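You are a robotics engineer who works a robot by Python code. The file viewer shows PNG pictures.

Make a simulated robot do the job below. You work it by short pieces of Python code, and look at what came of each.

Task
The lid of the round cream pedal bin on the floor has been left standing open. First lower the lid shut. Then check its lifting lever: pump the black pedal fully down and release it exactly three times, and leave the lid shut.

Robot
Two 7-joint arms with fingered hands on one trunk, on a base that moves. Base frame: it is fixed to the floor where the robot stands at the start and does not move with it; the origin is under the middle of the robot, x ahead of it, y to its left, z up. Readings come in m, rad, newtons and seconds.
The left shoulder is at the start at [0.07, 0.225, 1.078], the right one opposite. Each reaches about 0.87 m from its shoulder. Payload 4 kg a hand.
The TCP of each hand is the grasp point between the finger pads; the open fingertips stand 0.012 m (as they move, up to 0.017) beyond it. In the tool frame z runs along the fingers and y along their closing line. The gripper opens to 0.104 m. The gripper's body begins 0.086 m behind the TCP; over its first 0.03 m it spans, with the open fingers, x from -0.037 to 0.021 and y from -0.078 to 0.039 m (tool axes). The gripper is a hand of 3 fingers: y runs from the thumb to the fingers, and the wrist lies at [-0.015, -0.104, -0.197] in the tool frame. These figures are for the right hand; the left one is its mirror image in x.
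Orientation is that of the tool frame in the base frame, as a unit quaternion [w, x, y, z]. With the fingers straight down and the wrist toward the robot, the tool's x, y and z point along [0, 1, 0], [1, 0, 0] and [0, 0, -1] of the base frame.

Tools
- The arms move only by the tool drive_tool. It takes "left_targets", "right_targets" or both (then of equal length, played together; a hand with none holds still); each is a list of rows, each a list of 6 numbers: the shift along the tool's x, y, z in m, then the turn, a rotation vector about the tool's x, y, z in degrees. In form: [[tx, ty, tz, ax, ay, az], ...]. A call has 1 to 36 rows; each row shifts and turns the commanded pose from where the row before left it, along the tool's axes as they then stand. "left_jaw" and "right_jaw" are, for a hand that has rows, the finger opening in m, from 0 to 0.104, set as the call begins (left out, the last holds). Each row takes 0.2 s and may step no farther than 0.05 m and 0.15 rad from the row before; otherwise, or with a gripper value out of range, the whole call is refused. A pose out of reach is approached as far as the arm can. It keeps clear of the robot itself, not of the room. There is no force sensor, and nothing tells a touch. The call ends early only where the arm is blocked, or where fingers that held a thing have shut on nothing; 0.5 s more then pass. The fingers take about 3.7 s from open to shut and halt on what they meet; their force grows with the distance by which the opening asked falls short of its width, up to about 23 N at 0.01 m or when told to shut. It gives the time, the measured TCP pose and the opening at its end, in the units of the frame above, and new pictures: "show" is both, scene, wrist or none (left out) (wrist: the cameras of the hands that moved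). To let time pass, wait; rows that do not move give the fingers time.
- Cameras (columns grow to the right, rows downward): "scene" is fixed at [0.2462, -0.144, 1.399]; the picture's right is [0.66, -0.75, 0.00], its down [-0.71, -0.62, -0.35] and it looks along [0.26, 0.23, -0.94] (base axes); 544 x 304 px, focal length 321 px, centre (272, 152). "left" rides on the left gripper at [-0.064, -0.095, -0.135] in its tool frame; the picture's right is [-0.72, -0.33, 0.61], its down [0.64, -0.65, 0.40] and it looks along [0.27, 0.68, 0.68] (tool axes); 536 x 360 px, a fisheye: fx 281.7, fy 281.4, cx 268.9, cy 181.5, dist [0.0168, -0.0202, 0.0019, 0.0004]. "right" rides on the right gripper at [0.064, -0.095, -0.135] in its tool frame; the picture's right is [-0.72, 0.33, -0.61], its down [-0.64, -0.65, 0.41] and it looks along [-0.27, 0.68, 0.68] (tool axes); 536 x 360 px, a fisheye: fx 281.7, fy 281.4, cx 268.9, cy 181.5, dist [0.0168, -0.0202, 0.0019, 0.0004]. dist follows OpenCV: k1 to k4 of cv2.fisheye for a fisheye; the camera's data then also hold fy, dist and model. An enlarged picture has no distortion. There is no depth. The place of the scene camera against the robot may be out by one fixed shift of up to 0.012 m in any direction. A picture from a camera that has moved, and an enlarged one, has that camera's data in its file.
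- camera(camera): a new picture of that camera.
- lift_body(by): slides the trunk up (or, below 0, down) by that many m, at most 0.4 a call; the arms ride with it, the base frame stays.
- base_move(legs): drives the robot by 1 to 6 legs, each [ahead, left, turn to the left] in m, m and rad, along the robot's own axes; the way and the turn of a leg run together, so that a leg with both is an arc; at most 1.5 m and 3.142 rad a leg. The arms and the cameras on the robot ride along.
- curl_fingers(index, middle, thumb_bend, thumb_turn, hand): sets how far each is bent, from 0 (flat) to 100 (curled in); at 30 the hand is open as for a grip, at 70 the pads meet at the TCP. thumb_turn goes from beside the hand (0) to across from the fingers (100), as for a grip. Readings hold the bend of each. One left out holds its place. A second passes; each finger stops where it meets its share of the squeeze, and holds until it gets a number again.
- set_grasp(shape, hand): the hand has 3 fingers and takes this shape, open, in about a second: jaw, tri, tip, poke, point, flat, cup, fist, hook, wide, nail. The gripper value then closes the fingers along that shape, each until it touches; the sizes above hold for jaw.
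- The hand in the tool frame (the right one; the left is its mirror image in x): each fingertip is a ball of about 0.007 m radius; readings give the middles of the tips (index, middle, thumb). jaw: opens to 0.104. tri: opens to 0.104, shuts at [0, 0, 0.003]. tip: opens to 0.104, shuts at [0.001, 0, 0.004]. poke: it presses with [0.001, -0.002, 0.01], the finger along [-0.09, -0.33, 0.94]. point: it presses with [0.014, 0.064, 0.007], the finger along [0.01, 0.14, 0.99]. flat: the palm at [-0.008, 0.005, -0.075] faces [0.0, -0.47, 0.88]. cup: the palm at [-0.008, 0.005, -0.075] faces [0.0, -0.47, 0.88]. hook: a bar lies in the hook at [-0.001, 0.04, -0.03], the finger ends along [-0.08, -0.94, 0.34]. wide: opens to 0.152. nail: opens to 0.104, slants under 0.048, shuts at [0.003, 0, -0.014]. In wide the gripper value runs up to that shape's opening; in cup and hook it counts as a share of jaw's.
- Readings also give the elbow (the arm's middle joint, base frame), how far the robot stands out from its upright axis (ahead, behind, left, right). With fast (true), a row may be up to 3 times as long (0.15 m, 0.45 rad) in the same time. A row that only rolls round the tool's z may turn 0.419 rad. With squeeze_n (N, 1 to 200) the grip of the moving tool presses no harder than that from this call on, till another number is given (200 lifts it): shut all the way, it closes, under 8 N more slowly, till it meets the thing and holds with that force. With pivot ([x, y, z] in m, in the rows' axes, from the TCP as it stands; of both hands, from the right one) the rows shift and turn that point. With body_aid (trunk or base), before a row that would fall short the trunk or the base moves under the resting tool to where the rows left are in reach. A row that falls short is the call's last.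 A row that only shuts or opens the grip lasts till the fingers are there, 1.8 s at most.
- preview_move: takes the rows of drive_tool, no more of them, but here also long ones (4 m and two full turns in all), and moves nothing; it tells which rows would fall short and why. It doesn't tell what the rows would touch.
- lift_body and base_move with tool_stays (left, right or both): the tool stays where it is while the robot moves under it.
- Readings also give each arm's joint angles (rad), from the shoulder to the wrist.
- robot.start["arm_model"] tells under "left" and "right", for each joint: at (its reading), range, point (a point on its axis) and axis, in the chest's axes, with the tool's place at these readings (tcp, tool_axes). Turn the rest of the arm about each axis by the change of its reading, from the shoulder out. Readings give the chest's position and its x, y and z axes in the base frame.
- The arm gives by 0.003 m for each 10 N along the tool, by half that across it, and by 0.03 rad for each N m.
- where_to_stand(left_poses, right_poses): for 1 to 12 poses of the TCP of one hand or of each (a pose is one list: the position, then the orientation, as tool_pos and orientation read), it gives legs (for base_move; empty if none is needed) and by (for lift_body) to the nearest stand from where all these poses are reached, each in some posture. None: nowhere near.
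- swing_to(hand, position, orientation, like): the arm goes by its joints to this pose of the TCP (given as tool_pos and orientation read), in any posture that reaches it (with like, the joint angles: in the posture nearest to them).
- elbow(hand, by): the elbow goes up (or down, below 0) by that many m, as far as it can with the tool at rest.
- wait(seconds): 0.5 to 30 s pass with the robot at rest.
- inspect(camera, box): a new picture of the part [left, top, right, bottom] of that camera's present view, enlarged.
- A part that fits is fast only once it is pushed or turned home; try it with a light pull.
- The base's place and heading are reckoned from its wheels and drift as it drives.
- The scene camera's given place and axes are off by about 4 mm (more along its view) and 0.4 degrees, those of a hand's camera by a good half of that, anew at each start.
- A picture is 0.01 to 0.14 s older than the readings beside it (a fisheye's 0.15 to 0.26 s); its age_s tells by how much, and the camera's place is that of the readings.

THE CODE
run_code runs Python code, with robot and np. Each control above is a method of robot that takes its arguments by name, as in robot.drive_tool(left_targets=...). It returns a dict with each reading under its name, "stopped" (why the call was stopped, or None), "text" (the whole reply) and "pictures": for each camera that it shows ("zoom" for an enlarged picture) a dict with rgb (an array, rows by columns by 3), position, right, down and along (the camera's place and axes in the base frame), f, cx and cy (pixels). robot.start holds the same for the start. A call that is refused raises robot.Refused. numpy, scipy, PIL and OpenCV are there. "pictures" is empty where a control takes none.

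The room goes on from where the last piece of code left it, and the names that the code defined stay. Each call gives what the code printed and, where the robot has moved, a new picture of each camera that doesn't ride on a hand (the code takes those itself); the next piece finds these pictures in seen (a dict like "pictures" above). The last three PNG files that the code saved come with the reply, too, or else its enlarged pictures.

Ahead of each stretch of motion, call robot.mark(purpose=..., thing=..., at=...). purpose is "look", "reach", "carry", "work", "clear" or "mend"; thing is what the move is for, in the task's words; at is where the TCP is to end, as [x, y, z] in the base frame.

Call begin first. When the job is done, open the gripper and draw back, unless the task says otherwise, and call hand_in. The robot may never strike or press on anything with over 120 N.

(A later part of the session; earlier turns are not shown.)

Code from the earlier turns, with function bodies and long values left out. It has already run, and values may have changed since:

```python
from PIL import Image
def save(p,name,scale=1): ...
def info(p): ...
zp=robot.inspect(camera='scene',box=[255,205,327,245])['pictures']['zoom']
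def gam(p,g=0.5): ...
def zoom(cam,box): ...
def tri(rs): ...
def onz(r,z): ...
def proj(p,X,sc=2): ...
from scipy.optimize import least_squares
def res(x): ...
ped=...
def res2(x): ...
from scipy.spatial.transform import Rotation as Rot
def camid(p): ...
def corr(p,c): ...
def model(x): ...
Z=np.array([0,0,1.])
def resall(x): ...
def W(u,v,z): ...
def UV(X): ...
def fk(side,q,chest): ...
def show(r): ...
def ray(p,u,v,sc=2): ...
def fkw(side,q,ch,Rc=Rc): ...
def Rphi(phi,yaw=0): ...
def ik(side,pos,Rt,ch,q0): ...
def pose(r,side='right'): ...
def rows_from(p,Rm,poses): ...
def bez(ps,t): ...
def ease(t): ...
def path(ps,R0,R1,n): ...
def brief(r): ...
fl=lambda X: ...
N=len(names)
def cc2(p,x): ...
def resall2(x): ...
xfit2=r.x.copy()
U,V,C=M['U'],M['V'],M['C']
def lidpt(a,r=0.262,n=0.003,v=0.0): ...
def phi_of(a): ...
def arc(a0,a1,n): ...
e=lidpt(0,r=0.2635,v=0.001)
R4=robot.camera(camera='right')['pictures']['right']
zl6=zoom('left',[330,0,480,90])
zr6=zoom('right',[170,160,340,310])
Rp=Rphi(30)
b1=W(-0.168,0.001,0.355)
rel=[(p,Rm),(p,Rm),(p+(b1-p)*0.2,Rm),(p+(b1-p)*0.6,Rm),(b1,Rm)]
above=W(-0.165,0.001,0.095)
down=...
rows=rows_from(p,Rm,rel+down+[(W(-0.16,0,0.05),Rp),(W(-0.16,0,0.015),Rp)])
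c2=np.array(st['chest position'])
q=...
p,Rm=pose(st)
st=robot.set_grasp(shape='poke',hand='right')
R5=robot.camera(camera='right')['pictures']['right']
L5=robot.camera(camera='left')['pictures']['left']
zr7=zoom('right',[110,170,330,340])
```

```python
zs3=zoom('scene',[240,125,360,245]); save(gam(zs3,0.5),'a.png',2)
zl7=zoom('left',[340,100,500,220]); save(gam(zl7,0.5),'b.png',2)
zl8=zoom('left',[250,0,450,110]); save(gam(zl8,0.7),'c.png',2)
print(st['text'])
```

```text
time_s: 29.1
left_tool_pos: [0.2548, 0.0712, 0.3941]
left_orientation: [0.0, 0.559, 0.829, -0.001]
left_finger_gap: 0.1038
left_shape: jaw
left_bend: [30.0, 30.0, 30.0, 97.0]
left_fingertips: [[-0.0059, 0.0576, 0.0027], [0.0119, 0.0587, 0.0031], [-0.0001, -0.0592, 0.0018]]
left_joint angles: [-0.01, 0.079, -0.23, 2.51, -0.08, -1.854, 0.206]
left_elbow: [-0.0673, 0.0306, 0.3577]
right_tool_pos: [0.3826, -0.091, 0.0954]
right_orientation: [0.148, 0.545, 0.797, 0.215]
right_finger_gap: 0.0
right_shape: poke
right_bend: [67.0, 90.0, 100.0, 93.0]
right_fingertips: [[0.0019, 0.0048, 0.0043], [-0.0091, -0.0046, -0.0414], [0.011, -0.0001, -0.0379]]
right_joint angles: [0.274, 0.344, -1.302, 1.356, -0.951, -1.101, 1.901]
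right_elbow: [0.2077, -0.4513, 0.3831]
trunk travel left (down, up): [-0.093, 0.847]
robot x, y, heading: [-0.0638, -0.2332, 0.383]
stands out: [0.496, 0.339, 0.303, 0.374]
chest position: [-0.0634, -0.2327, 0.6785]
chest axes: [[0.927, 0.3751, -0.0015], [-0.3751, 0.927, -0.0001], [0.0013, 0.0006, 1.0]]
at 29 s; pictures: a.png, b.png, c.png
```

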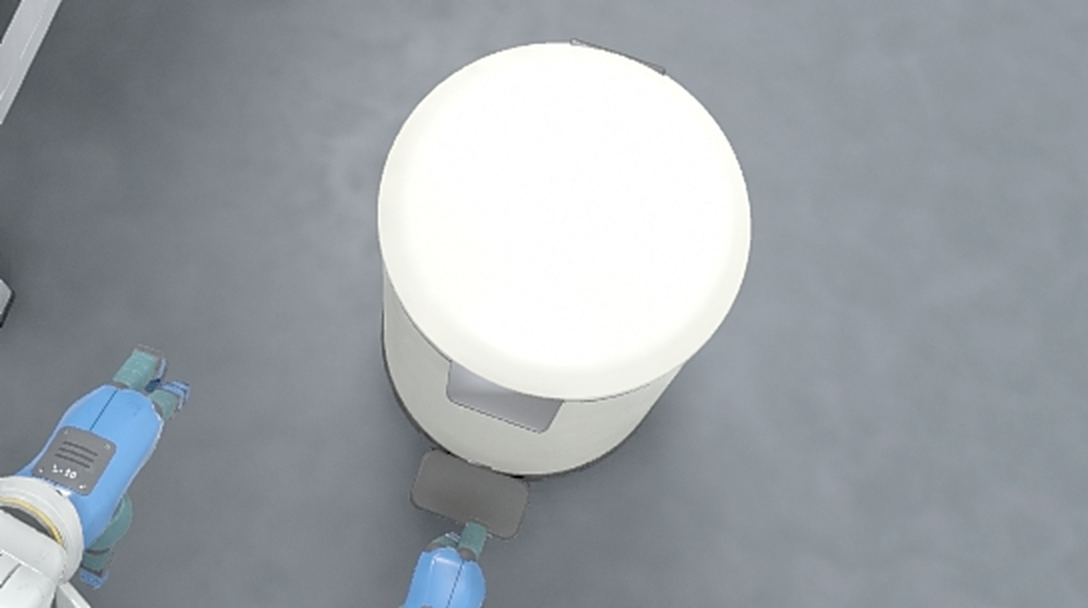

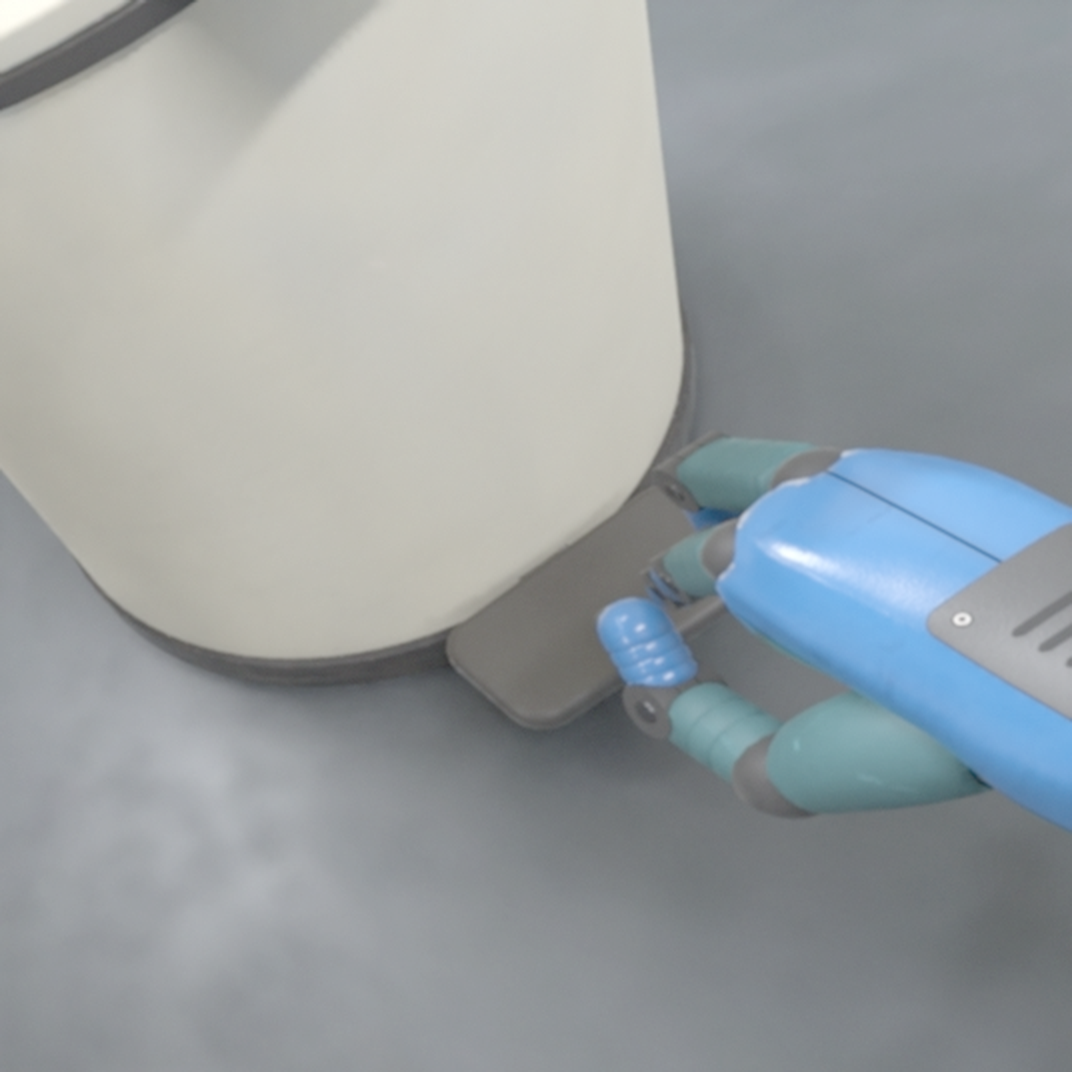

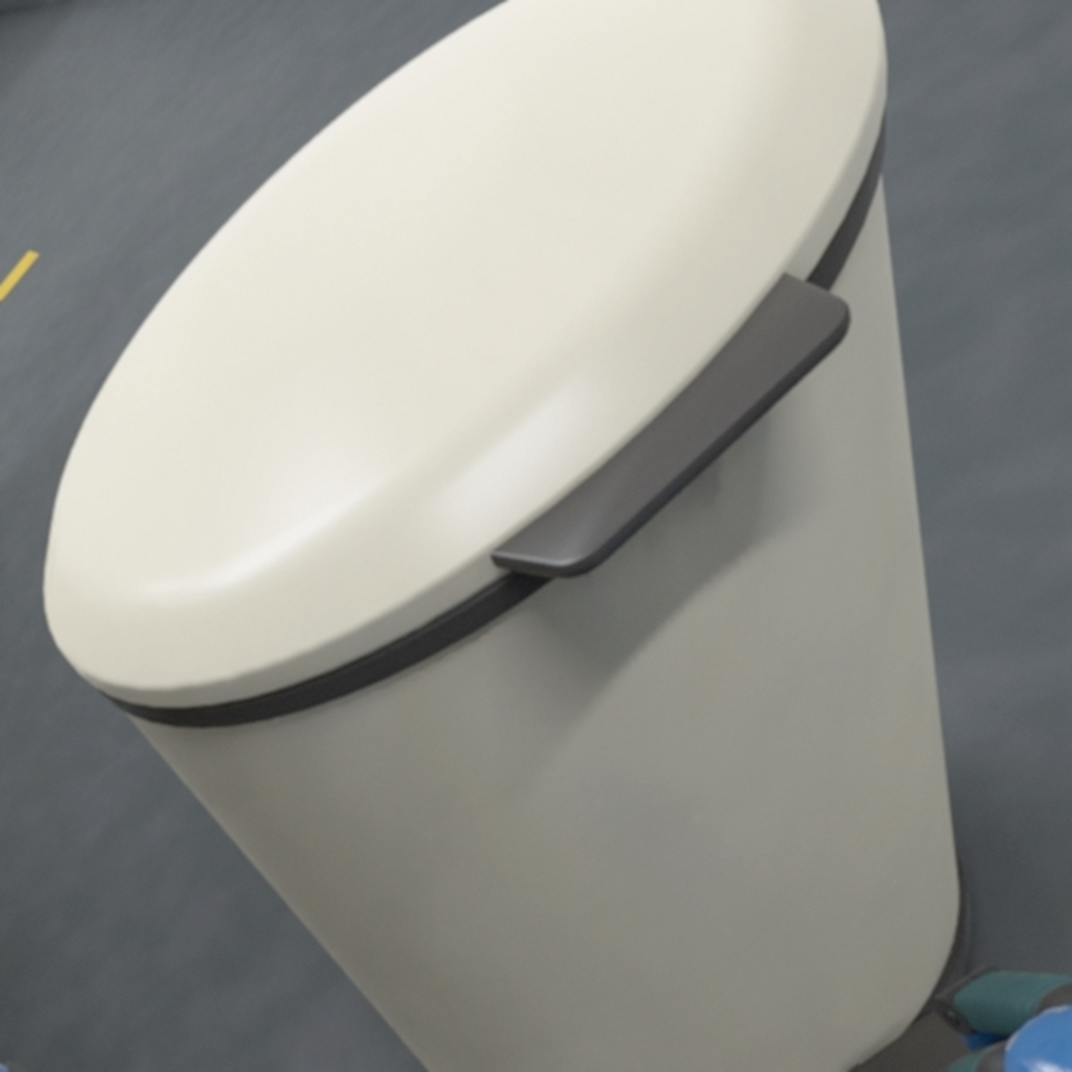

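```python
mc=xfit2[N:N+18].reshape(3,6)
def hc(p,ci):
    A=np.column_stack([p['right'],p['down'],p['along']]); return corr(p,np.r_[A@mc[ci,:3],A@mc[ci,3:]])
S=lambda p:cc2(p,xfit2)
new={'innerL':[(427,445),(440,640),(432,218)],'innerR':[(534,482),(655,480),(748,455)],'outerR':[(513,542),None,(735,590)],'outerL':[(407,503),(538,736),(365,312)]}
for k,v in new.items():
    a=UV(onz(ray(S(zp),*ped[k][0]),0.04)); b=UV(onz(ray(S(zs3),*v[0]),0.04))
    rs=[ray(p_,*q) for p_,q in zip((S(zs3),hc(zl7,1),hc(zr7,2)),v) if q]
    X,e=tri(rs); print(k,a,b,b-a,'tri',UV(X),e)
ps=np.array([UV(onz(ray(S(zs3),*q),0.352)) for q in [(378,215),(400,135),(470,65),(550,42),(710,108),(750,225),(725,318),(650,383),(590,399),(420,335)]])
print(least_squares(lambda x:np.hypot(ps[:,0]-x[0],ps[:,1]-x[1])-x[2],[0,0,.12]).x)
print('knuckle',[ (UV(a),e) for a,e in [tri([ray(S(zs3),478,524),ray(hc(zl7,1),690,455)])]])
print('floor ring',[UV(onz(ray(hc(zr7,2),*q),0.0)) for q in [(222,70),(250,185),(300,265),(350,325),(760,540)]])
p,Rm=pose(st)
for t in st['right_fingertips']: X=p+Rm@np.array(t); print(UV(X),proj(hc(zl7,1),X),proj(hc(zr7,2),X))
```

```text
innerL [-0.1263  0.0482  0.04  ] [-0.0791  0.048   0.04  ] [ 0.0472 -0.0002  0.    ] tri [-0.0809  0.0472  0.0407] [0.0018, 0.0027, 0.0012]
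innerR [-0.1245 -0.0466  0.04  ] [-0.0778 -0.0454  0.04  ] [0.0467 0.0012 0.    ] tri [-0.0793 -0.0449  0.0409] [0.0015, 0.0031, 0.0025]
outerR [-0.1769 -0.047   0.04  ] [-0.1296 -0.0444  0.04  ] [0.0473 0.0026 0.    ] tri [-0.1298 -0.0439  0.0431] [0.0004, 0.0004]
outerL [-0.1765  0.0464  0.04  ] [-0.1295  0.0476  0.04  ] [0.047  0.0012 0.    ] tri [-0.1318  0.0482  0.0452] [0.0018, 0.0021, 0.0012]
[0.0463 0.0007 0.1265]
knuckle [(array([-0.1408, -0.0106,  0.1627]), [0.002, 0.002])]
floor ring [array([-0.0124,  0.1124,  0.    ]), array([-0.0492,  0.0846,  0.    ]), array([-0.064 ,  0.0628,  0.    ]), array([-0.0717,  0.0449,  0.    ]), array([-0.0391, -0.0901,  0.    ])]
[-0.1546  0.0006  0.0941] [716.2959 625.9077] [743.6753 370.0511]
[-0.1857 -0.0104  0.1289] [856.9258 618.955 ] [982.8449 378.7751]
[-0.1801  0.0097  0.1281] [762.0934 655.1594] [866.0251 268.5133]
at 29 s; pictures: none, as the robot has not moved
```

```python
zz=hc(zr7,2)
def onu(r,u): o,d=r; return UV(o+d*(u-(o-C)@U)/(d@U))
print('front face',[onu(ray(zz,*q),-0.131) for q in [(548,455),(520,480),(440,378),(415,408)]])
def Rside(tilt):
    f=np.radians(tilt); z_=U*np.sin(f)-Z*np.cos(f); return np.column_stack([np.cross(V,z_),V,z_])
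Rs=Rside(15)
p,Rm=pose(st); a1=W(-0.122,0.001,0.09)
ps=path([p,W(-0.15,0,0.095),a1],Rm,Rs,16); rows=rows_from(p,Rm,ps)
print(max(np.linalg.norm(r[3:]) for r in rows))
print(robot.preview_move(right_targets=rows_from(p,Rm,ps+[(W(-0.108,0.001,0.04),Rs),(W(-0.155,0,0.04),Rs),(W(-0.158,0,0.015),Rs)]))['text'])
q=np.array(st['right_joint angles']);c2=np.array(st['chest position'])
for pos,Rt in ps[::3]+[(W(-0.108,0.001,0.04),Rs),(W(-0.155,0,0.04),Rs),(W(-0.158,0,0.015),Rs)]:
    q,e_=ik('right',pos,Rt,c2,q); pp=fkw('right',q,c2)[2]; print(UV(pos),q,round(e_,3),UV(pp[3]),UV(pp[5]),UV(pos+Rt@[0.064,-0.095,-0.135]))
```

```text
front face [array([-0.131 ,  0.0056,  0.0439]), array([-0.131 ,  0.0059,  0.0358]), array([-0.131 ,  0.0309,  0.0436]), array([-0.131 ,  0.0304,  0.0353])]
7.494324705557778
every row is in reach
right fingertips at the last pose, as now bent (base frame): [[0.38, -0.083, 0.012], [0.382, -0.092, 0.059], [0.364, -0.095, 0.051]]
[-0.1602 -0.0012  0.0954] [ 0.2862  0.3604 -1.3147  1.3557 -0.9441 -1.0667  1.8865] 0.0 [-0.4512 -0.275   0.3848] [-0.3483 -0.0225  0.2146] [-0.3126  0.0573  0.1639]
[-0.1562 -0.0008  0.0951] [ 0.3652  0.4591 -1.3822  1.4145 -0.8777 -0.9064  1.7637] 0.0 [-0.4274 -0.3018  0.4027] [-0.3315 -0.0525  0.224 ] [-0.3164  0.028   0.1646]
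[-0.1488 -0.0003  0.0943] [ 0.5274  0.5635 -1.5069  1.4468 -0.7519 -0.6633  1.6051] 0.0 [-0.3827 -0.3247  0.4373] [-0.2945 -0.0865  0.2405] [-0.3079 -0.0148  0.1705]
[-0.1389  0.0003  0.0928] [ 0.7635  0.5997 -1.7055  1.4041 -0.6208 -0.3882  1.4921] 0.0 [-0.3253 -0.3215  0.4844] [-0.2415 -0.1071  0.2601] [-0.2809 -0.0561  0.1823]
[-0.1288  0.0007  0.0912] [ 0.9518  0.5532 -1.8716  1.2966 -0.6011 -0.1167  1.4669] 0.0 [-0.2847 -0.2954  0.5203] [-0.1898 -0.1093  0.2762] [-0.2448 -0.0831  0.1954]
[-0.122  0.001  0.09 ] [ 1.0193  0.5032 -1.9185  1.1998 -0.629   0.0727  1.4396] 0.0 [-0.2709 -0.2756  0.5315] [-0.1584 -0.1034  0.2844] [-0.2188 -0.094   0.2038]
[-0.108  0.001  0.04 ] [ 0.8398  0.3632 -1.7188  0.8532 -0.6283  0.2534  1.2272] 0.0 [-0.3038 -0.2451  0.475 ] [-0.1445 -0.1034  0.2345] [-0.2048 -0.094   0.1538]
[-0.155 -0.     0.04 ] [ 0.8608  0.4494 -1.8408  1.0937 -0.6083  0.0735  1.2775] 0.0 [-0.3013 -0.2713  0.4862] [-0.1914 -0.1045  0.2344] [-0.2518 -0.095   0.1538]
[-0.158  0.     0.015] [ 0.7691  0.3926 -1.7465  0.9583 -0.633   0.1403  1.1934] 0.0 [-0.3211 -0.2597  0.4607] [-0.1944 -0.1044  0.2095] [-0.2548 -0.095   0.1288]
at 29 s; pictures: scene
```

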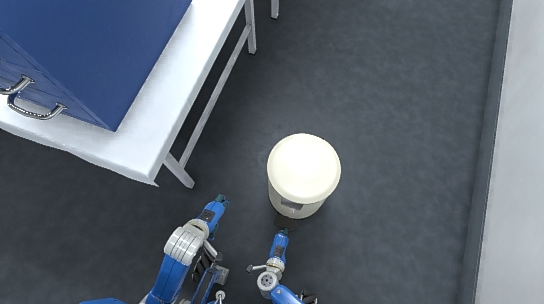

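```python
Rs=Rside(14); a1=W(-0.126,0.001,0.088)
rows=rows_from(p,Rm,path([p,W(-0.15,0,0.095),a1],Rm,Rs,15))
robot.mark(purpose='mend',thing='pedal bin (nudged 4.7 cm; pull it back to its place)',at=fl(W(-0.108,0.001,0.041)))
st=robot.drive_tool(right_targets=rows); brief(st)
assert st['stopped'] is None
st=robot.set_grasp(shape='jaw',hand='right'); brief(st)
def views(rbox=[130,130,380,360],lbox=[340,100,520,230]):
    global zR,zL,zS
    zR=zoom('right',rbox); zL=zoom('left',lbox); zS=zoom('scene',[240,125,360,245])
    save(gam(zS,0.5),'a.png',2);save(gam(zL,0.5),'b.png',2);save(gam(zR,0.5),'c.png',2)
views()
```

```text
t 32.5 stopped None uvz [-0.127   0.0031  0.0899] phi 13.9 gap 0.0 bend [71.0, 93.0, 100.0, 100.0] tips [[0.0016, -0.0003, 0.0037], [-0.0086, -0.0044, -0.047], [0.0057, -0.0026, -0.0413]] q [1.038, 0.503, -1.946, 1.218, -0.443, 0.07, 1.292] elbow [-0.2679 -0.2753  0.5346] chest [-0.0644, -0.2331, 0.6763] left [-0.2217  0.1959  0.3941]
t 33.4 stopped None uvz [-0.1271  0.0034  0.0898] phi 13.9 gap 0.0951 bend [33.0, 36.0, 33.0, 98.0] tips [[0.0056, 0.0538, 0.0042], [-0.0113, 0.0517, 0.0032], [-0.0007, -0.0564, 0.0033]] q [1.038, 0.503, -1.946, 1.218, -0.443, 0.066, 1.292] elbow [-0.2679 -0.2753  0.5346] chest [-0.0644, -0.233, 0.6763] left [-0.2217  0.1959  0.3941]
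at 34 s; pictures: scene, a.png, b.png, c.png
```

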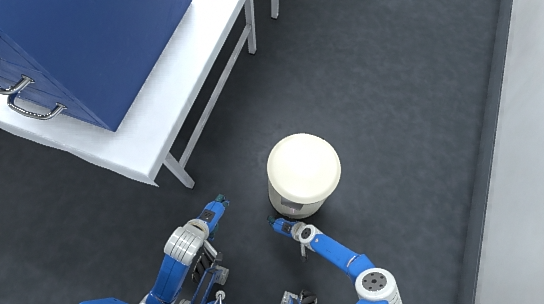

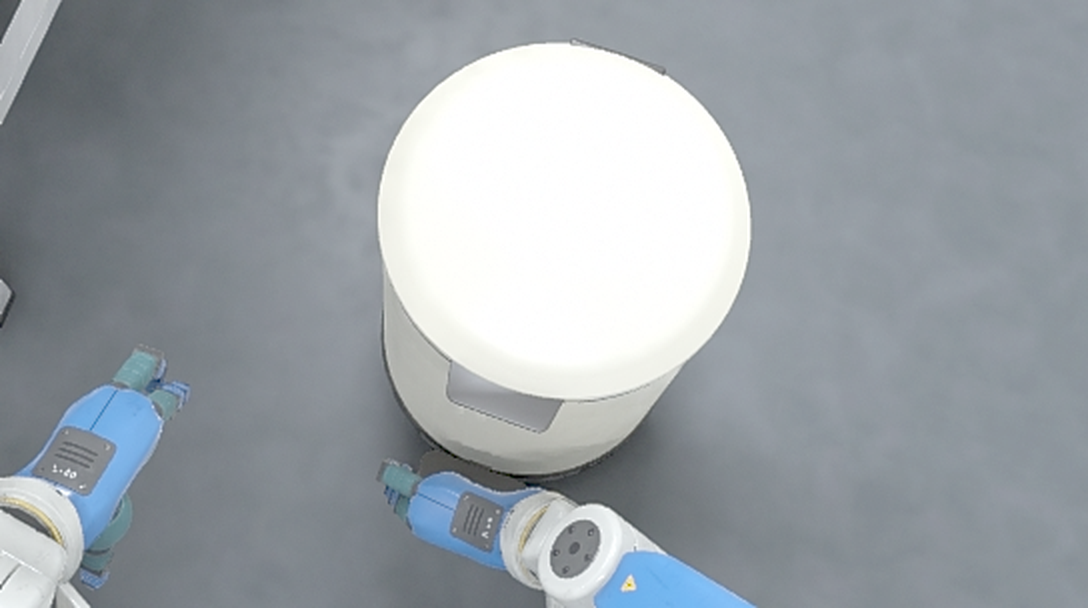

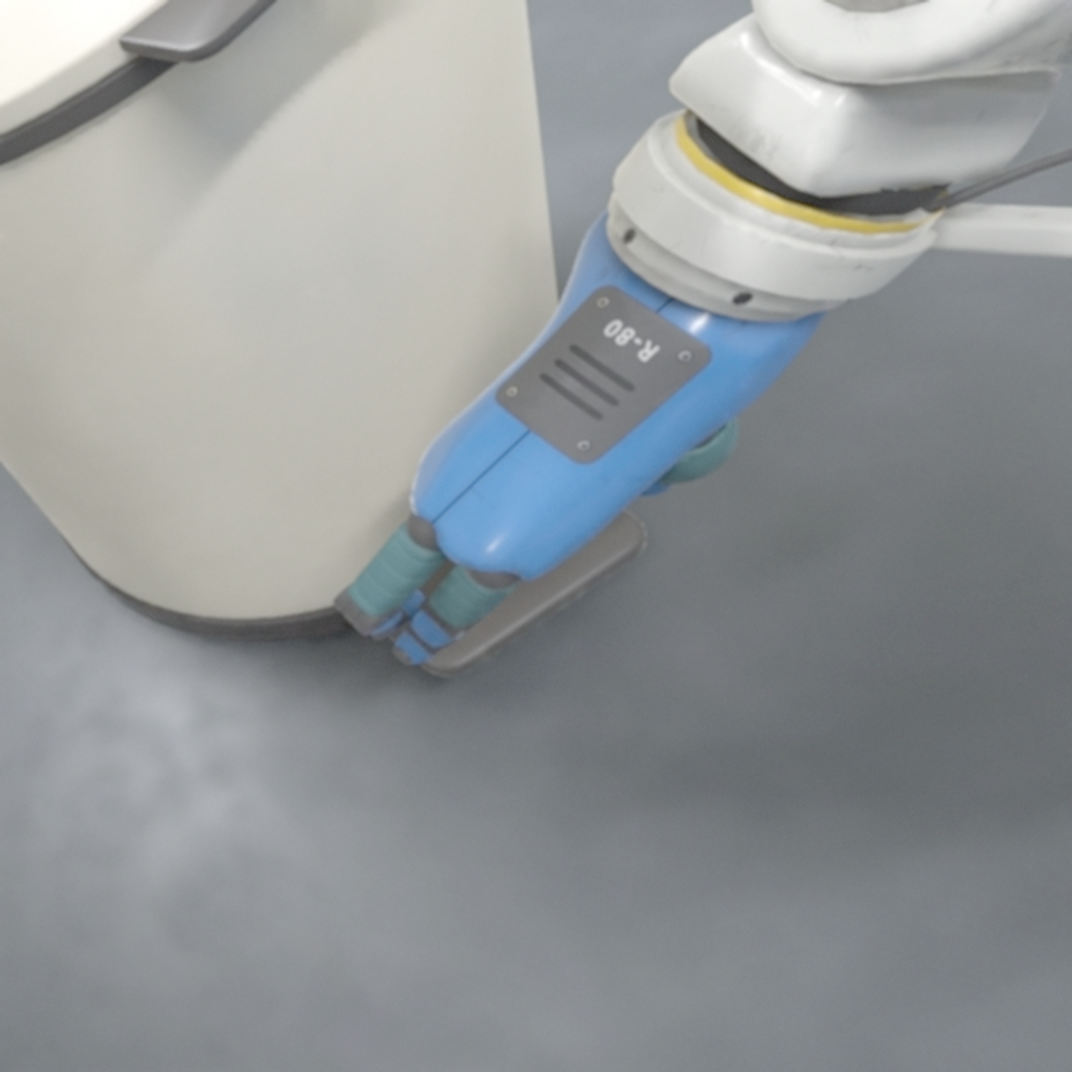

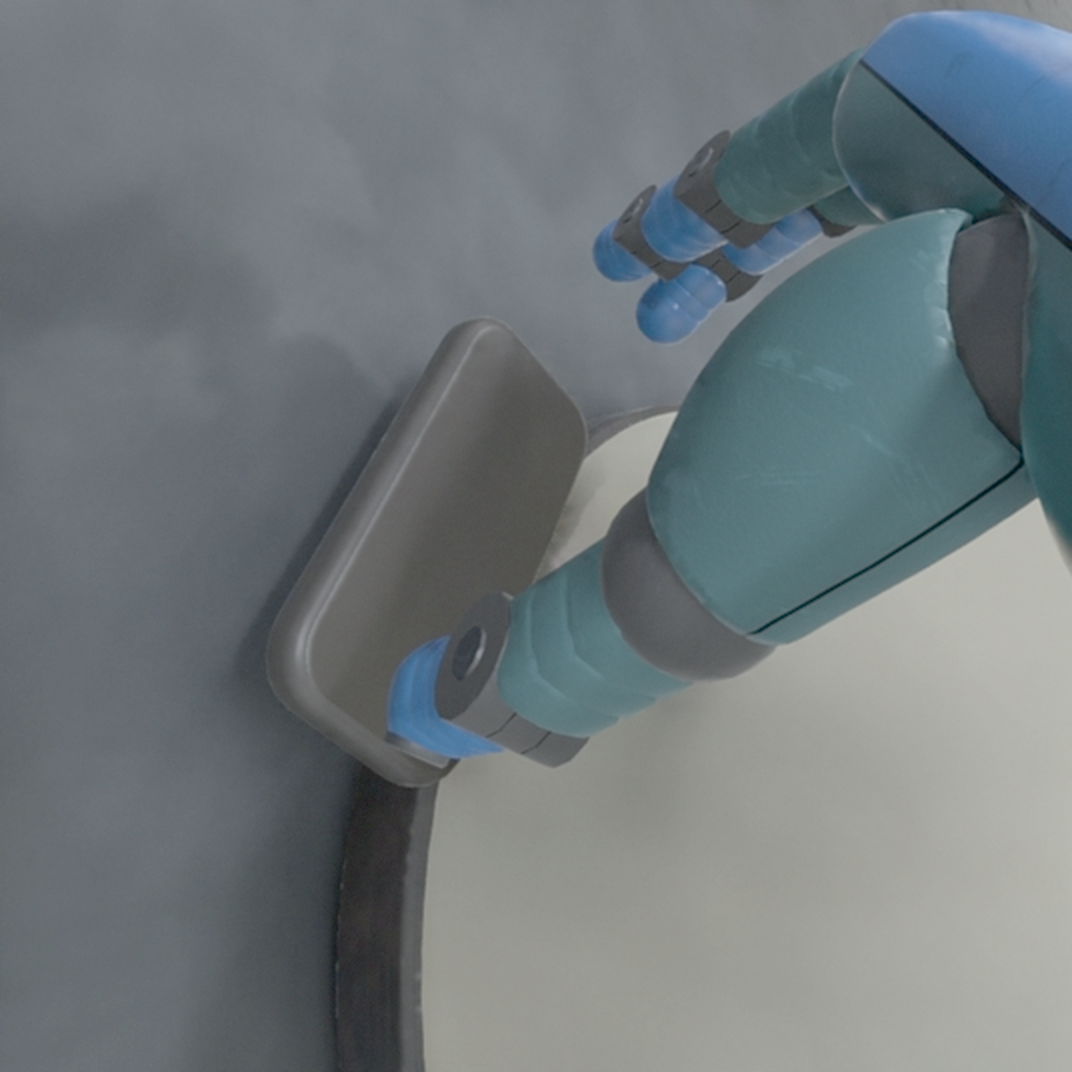

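```python
zR1=zR
sil=[(hc(zr7,2),1.0,[(436,231),(460,238),(560,312),(690,412),(738,458),(745,520),(740,572),(700,599),(600,538),(480,453),(380,380),(355,335),(385,280),(410,243)]),
(hc(zR1,2),1.0,[(485,318),(450,330),(400,412),(330,530),(280,615),(266,660),(280,705),(340,753),(400,785),(435,783),(560,515),(587,445),(575,403),(520,340)]),
(hc(zl7,1),0.2,[(446,650),(480,697),(535,731),(590,712),(490,603),(620,513)])]
def pedsd(x,o,d):
    u,v,z_,yaw,pit,a,b,t,rc=x; re=0.003
    c=W(u,v,z_); Rb=np.column_stack([U,V,Z])@Rot.from_euler('ZY',[yaw,pit]).as_matrix()
    s_=(c-o)@d+np.linspace(-0.08,0.08,641); Q=(o+s_[:,None]*d-c)@Rb
    q=np.abs(Q[:,:2])-[a-rc,b-rc]; d2=np.linalg.norm(np.maximum(q,0),axis=1)+np.minimum(q.max(1),0)-rc
    w=np.stack([d2+re,np.abs(Q[:,2])-t/2+re],1)
    return (np.linalg.norm(np.maximum(w,0),axis=1)+np.minimum(w.max(1),0)-re).min()
def rp(x): return np.array([w*pedsd(x,*ray(p_,*q)) for p_,w,qs in sil for q in qs]+[0.1*(x[7]-0.009),0.3*(x[6]-0.0467),0.3*(x[5]-0.0255)])*1000
r=least_squares(rp,[-0.105,0.001,0.038,0,0.03,0.025,0.0465,0.009,0.01],x_scale=0.01,diff_step=None);print(r.x,r.fun); pf=r.x.copy()
p,Rm=pose(st)
for t in st['right_fingertips']: X=p+Rm@np.array(t); print(UV(X),proj(hc(zR1,2),X))
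```

```text
[-0.1083  0.0006  0.04    0.006  -0.1036  0.0249  0.0486  0.0043  0.0132] [ 0.7948  0.387   0.2197  0.2236  0.0765 -0.1841  0.0515 -0.9203 -0.0116
 -0.0355 -0.1012  0.3806 -0.1942  0.1085 -0.2088 -0.107   0.1168  0.158
  0.1204  0.4233  0.1768  0.4956 -0.3237 -0.1857 -0.3948 -0.2811 -1.1024
  0.2397  0.1638  0.3188  0.1952  0.2181  0.065  -0.1191 -0.4652  0.5658
 -0.1945]
[-0.1314  0.0573  0.0848] [637.8684 227.8087]
[-0.1152  0.0551  0.0898] [691.9426 280.6429]
[-0.1258 -0.0529  0.0863] [440.0625 750.0909]
at 34 s; pictures: none, as the robot has not moved
```

```python
rr=robot.inspect(camera='right',box=[130,130,380,360]); zR1b=rr['pictures']['zoom']; print(rr['text'])
def rp2(x):
    out=[]
    for i,(p_,w,qs) in enumerate(sil):
        A=np.column_stack([p_['right'],p_['down'],p_['along']])
        c=x[15+6*i:21+6*i]+(np.r_[A@x[9:12],A@x[12:15]] if i<2 else 0)
        pc=corr(p_,c); out+=[w*pedsd(x[:9],*ray(pc,*q))/0.0003 for q in qs]
    return np.r_[out,(x[7]-0.0095)/0.0005,(x[6]-0.0467)/0.0006,(x[5]-0.0255)/0.0006,x[9:12]/0.002,x[12:15]/0.004,(x[15:].reshape(3,6)/([0.001]*3+[0.003]*3)).ravel()]
r=least_squares(rp2,np.r_[-0.105,0.001,0.038,0,0.03,0.025,0.0465,0.009,0.01,np.zeros(24)],x_scale=0.01,max_nfev=30);print(r.x,r.fun); pf=r.x[:9].copy()
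from PIL import ImageDraw
im=Image.fromarray(gam(zR1b)['rgb']).resize((1072,1072),Image.LANCZOS); dr=ImageDraw.Draw(im)
for t in rr.get('right_fingertips',robot.start['right_fingertips']):
    X=p+Rm@np.array(t); u,v=proj(hc(zR1b,2),X); rad=2*zR1b['f']*0.007/((X-zR1b['position'])@zR1b['along']); dr.ellipse([u-rad,v-rad,u+rad,v+rad],outline='red')
im.save('c.png')
```

```text
1.70 times; it has an f, cx and cy of its own
[-0.1074  0.0009  0.0393  0.0057  0.0075  0.0248  0.0473  0.0096  0.0124
  0.0006  0.      0.0004 -0.0006 -0.0006  0.0001 -0.0001 -0.0002 -0.0003
  0.0002  0.0009 -0.0003 -0.0002  0.0004  0.0002  0.0002 -0.0001  0.0005
  0.0003 -0.0002  0.0001 -0.0012 -0.0016 -0.0004] [ 0.5747 -0.3454 -0.4024 -0.484   0.5657  0.6181 -0.4602 -0.3848  0.3908
  0.2405 -0.3789  0.1257 -0.8659  0.6519 -0.06    0.2008 -0.1769 -0.1082
 -0.298   0.1829  0.0245  1.0641 -0.9193 -0.1591 -0.4963  0.9466 -0.1895
 -0.1139  0.1175  0.4448 -0.0155  0.5855  0.3902 -0.2035  0.2677  1.0573
 -1.2298  0.2837  0.0041  0.1915 -0.1414 -0.1531  0.0146 -0.1391 -0.1512
 -0.3316  0.0795  0.2871 -0.116  -0.1679  0.4011  0.221   0.0645 -0.0273
  0.1808  0.307  -0.2499  0.1106 -0.3855 -0.5223 -0.1408]
at 34 s; pictures: c.png
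```

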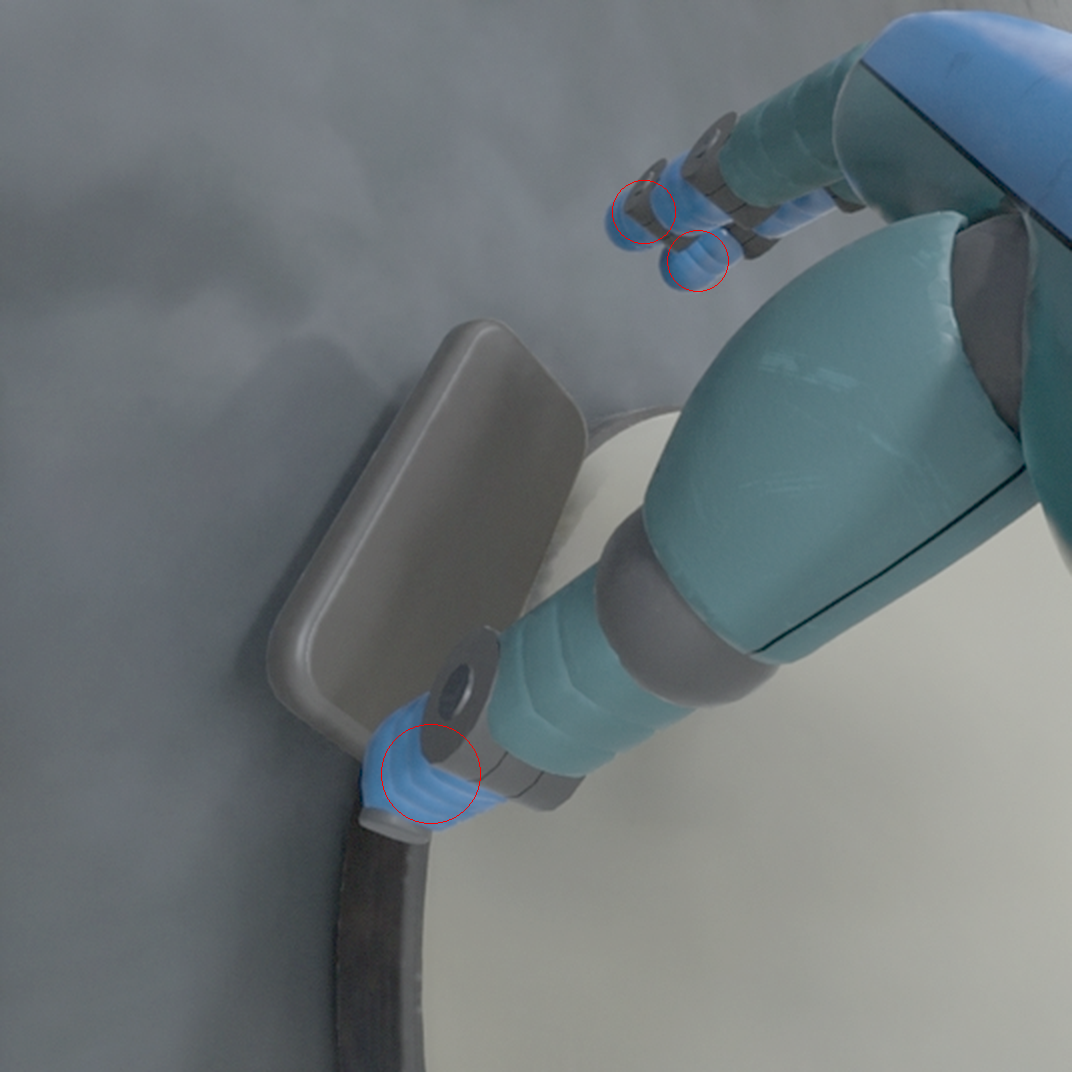

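```python
p,Rm=pose(st); g2=W(-0.110,0.0025,0.0425)
st=robot.drive_tool(right_targets=rows_from(p,Rm,path([p,W(-0.113,0.0025,0.07),g2],Rm,Rs,6)),right_jaw=0.104); brief(st)
views()
```

```text
t 35.6 stopped None uvz [-0.1104  0.0021  0.0405] phi 14.1 gap 0.1027 bend [32.0, 30.0, 30.0, 97.0] tips [[0.0053, 0.0551, 0.0044], [-0.0104, 0.059, 0.0038], [0.0, -0.0589, 0.0018]] q [0.892, 0.363, -1.817, 0.881, -0.473, 0.229, 1.176] elbow [-0.2932 -0.2437  0.4837] chest [-0.0645, -0.233, 0.6763] left [-0.2217  0.1959  0.3942]
at 36 s; pictures: scene, a.png, b.png, c.png
```

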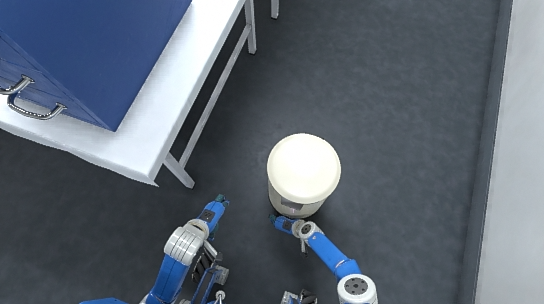

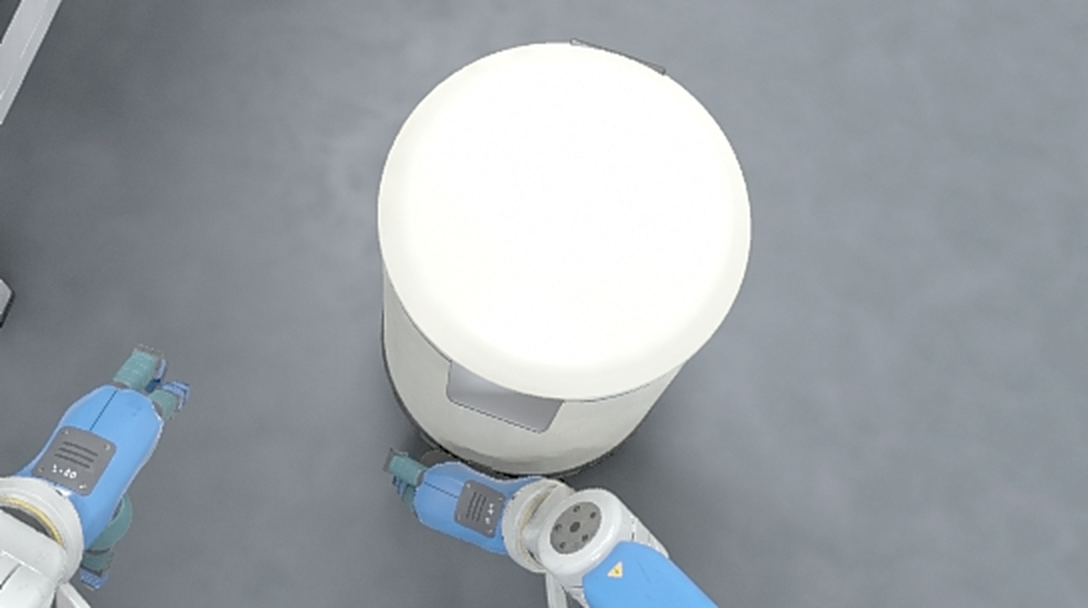

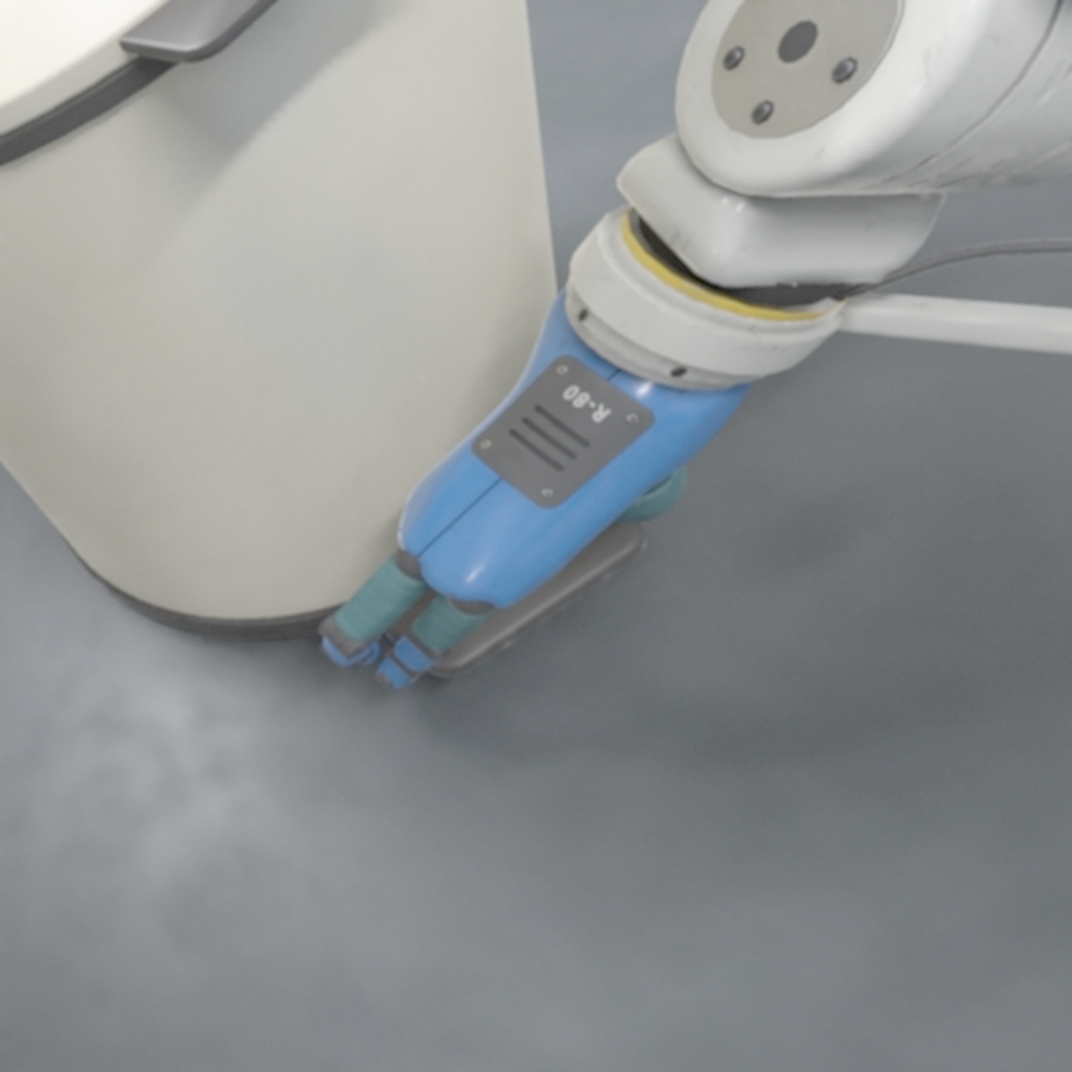

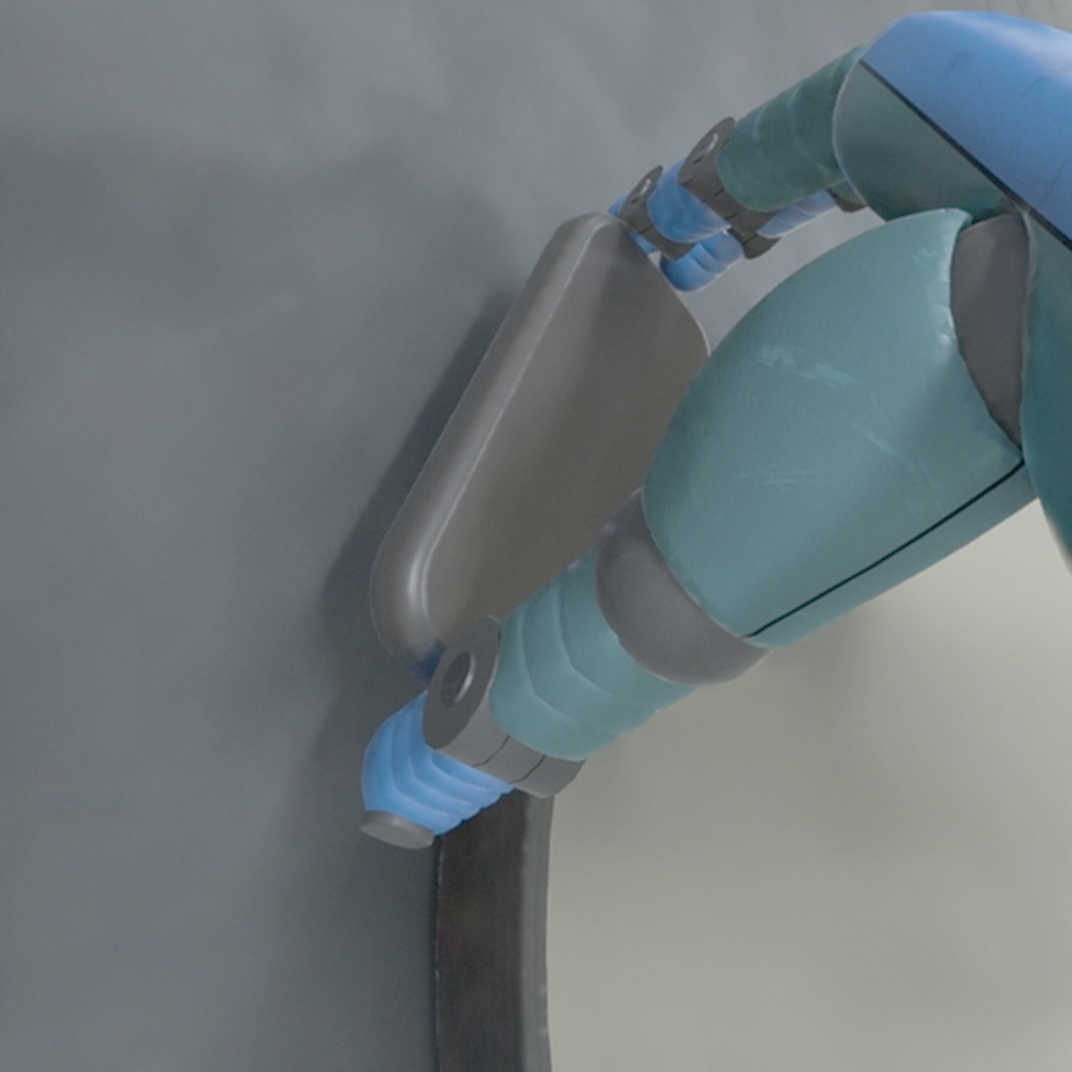

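```python
p,Rm=pose(st)
st=robot.drive_tool(right_targets=[[0]*6],right_jaw=0.082,squeeze_n=18); brief(st)
views()
```

```text
t 36.8 stopped None uvz [-0.1108  0.0024  0.0418] phi 14.0 gap 0.0957 bend [33.0, 35.0, 32.0, 98.0] tips [[0.0065, 0.0532, 0.0054], [-0.0109, 0.052, 0.0032], [0.0, -0.0558, 0.0033]] q [0.895, 0.367, -1.82, 0.888, -0.471, 0.223, 1.182] elbow [-0.293  -0.2453  0.4859] chest [-0.0646, -0.233, 0.6763] left [-0.2218  0.196   0.3942]
at 37 s; pictures: scene, a.png, b.png, c.png
```

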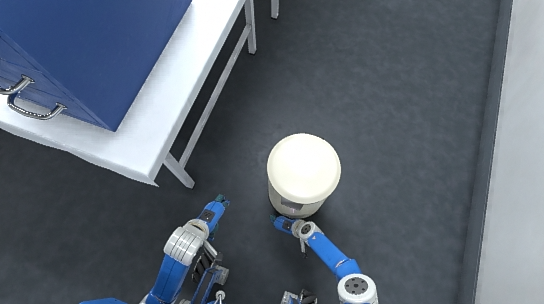

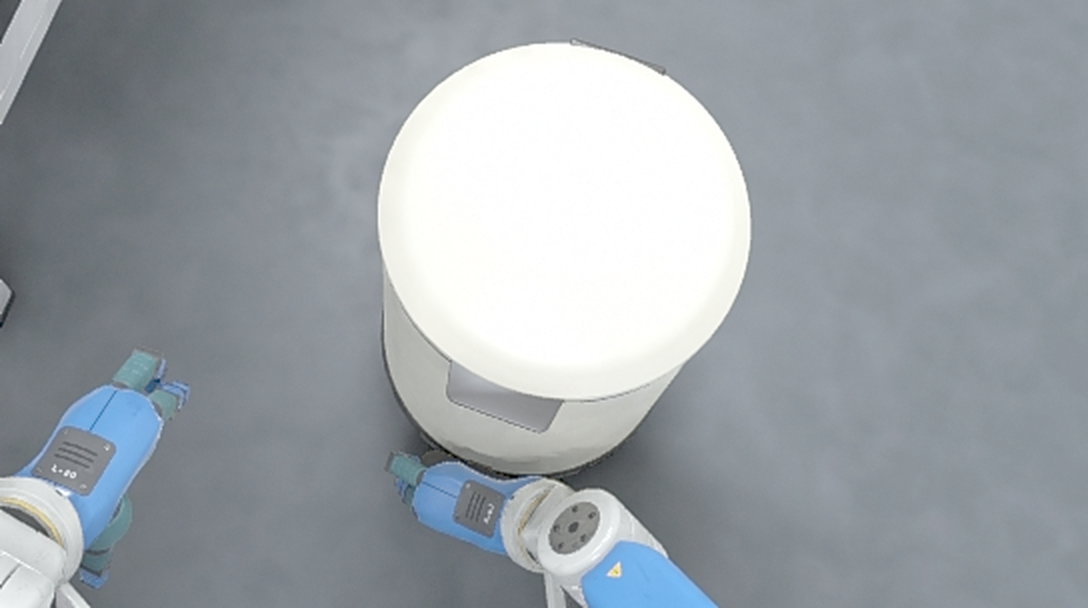

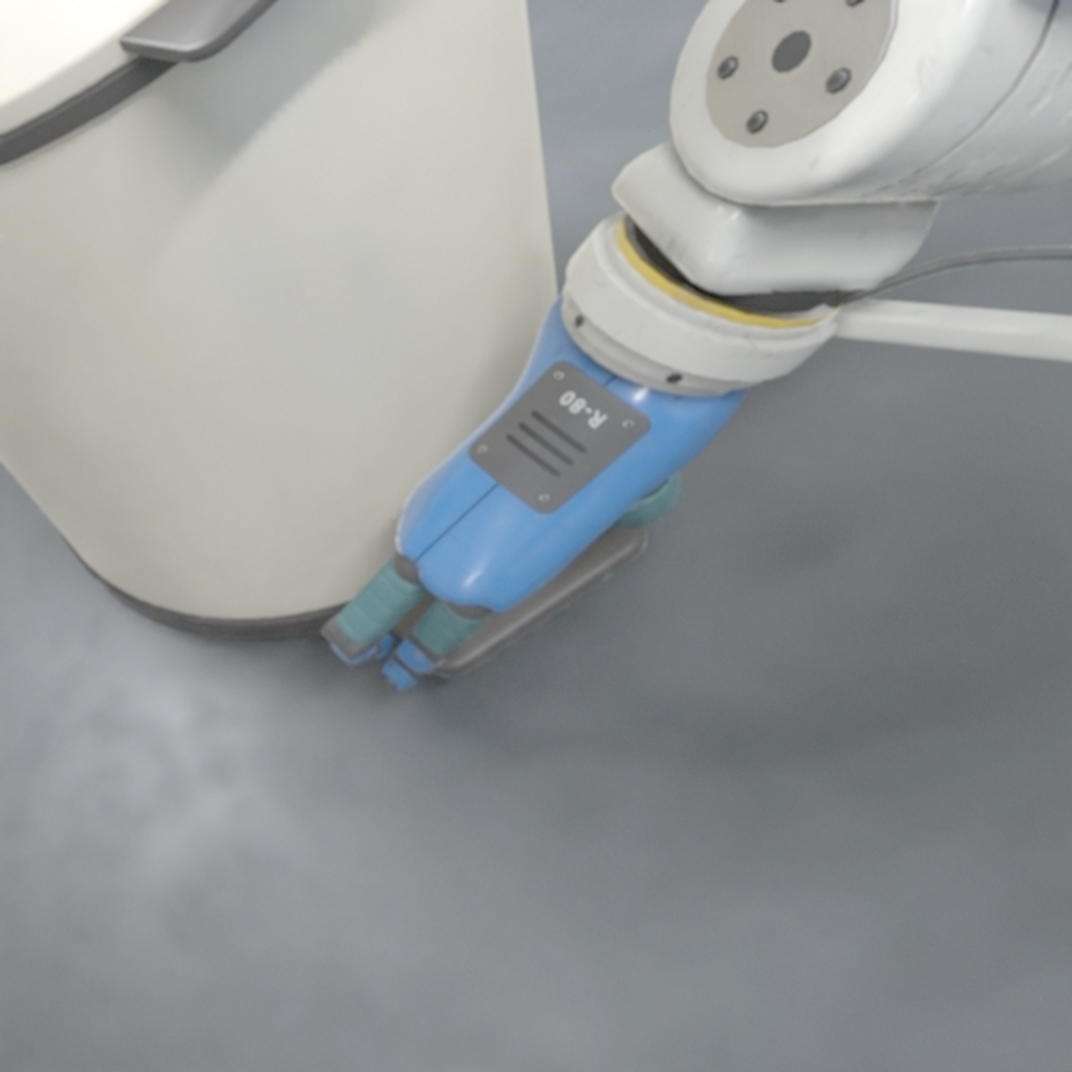

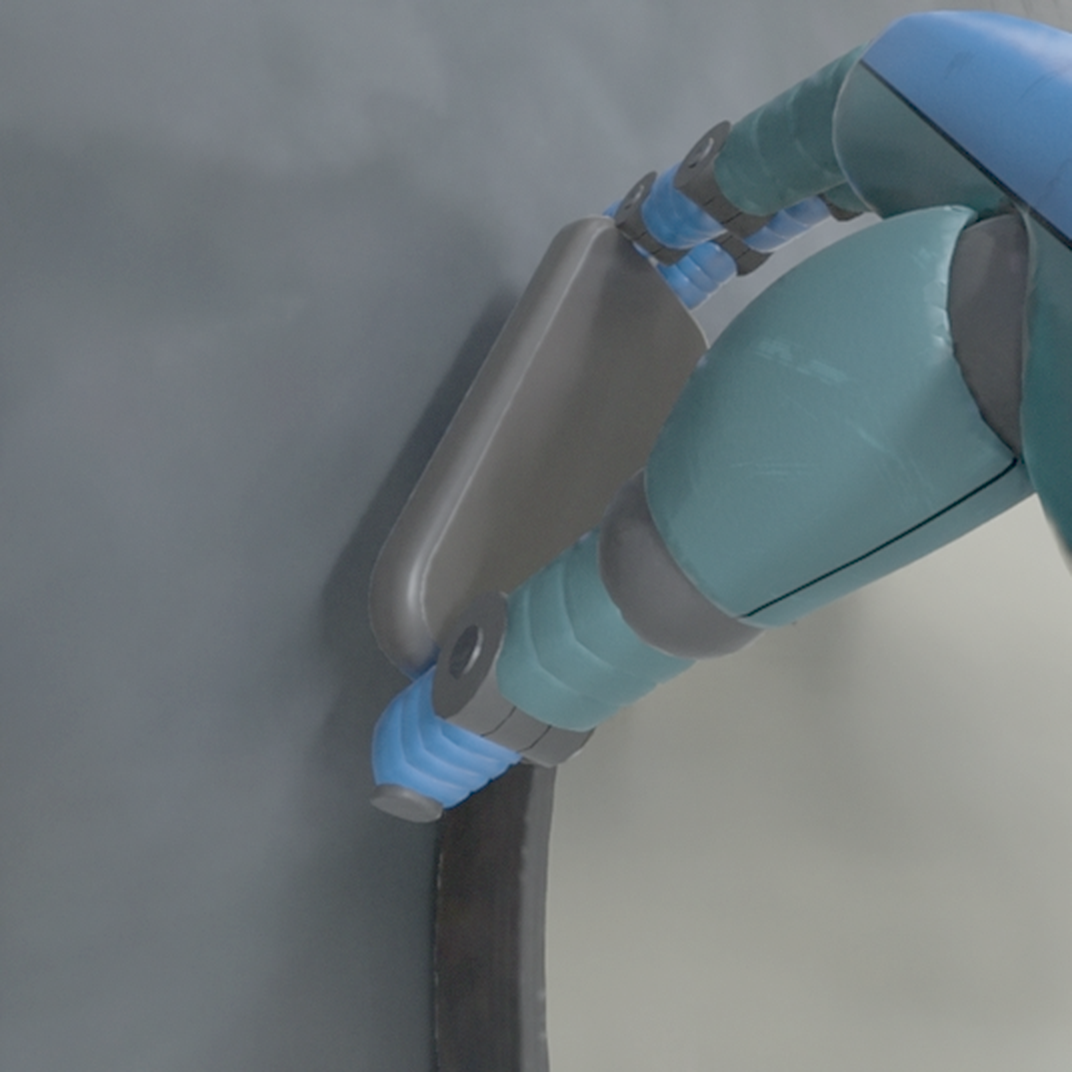

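```python
p,Rm=pose(st); e=p-0.048*U-0.001*V+0.001*Z
robot.mark(purpose='mend',thing='pedal bin (slide it back to its place)',at=fl(e))
st=robot.drive_tool(right_targets=rows_from(p,Rm,path([p,e],Rm,Rm,9))); brief(st)
views()
```

```text
t 39.0 stopped None uvz [-0.1546 -0.0012  0.0417] phi 14.5 gap 0.0929 bend [36.0, 35.0, 33.0, 99.0] tips [[0.0054, 0.0513, 0.0043], [-0.0125, 0.0519, 0.0046], [-0.0019, -0.0524, 0.0029]] q [0.906, 0.45, -1.902, 1.121, -0.468, 0.049, 1.201] elbow [-0.2909 -0.2708  0.494 ] chest [-0.0643, -0.233, 0.6763] left [-0.2217  0.1959  0.3941]
at 39 s; pictures: scene, a.png, b.png, c.png
```

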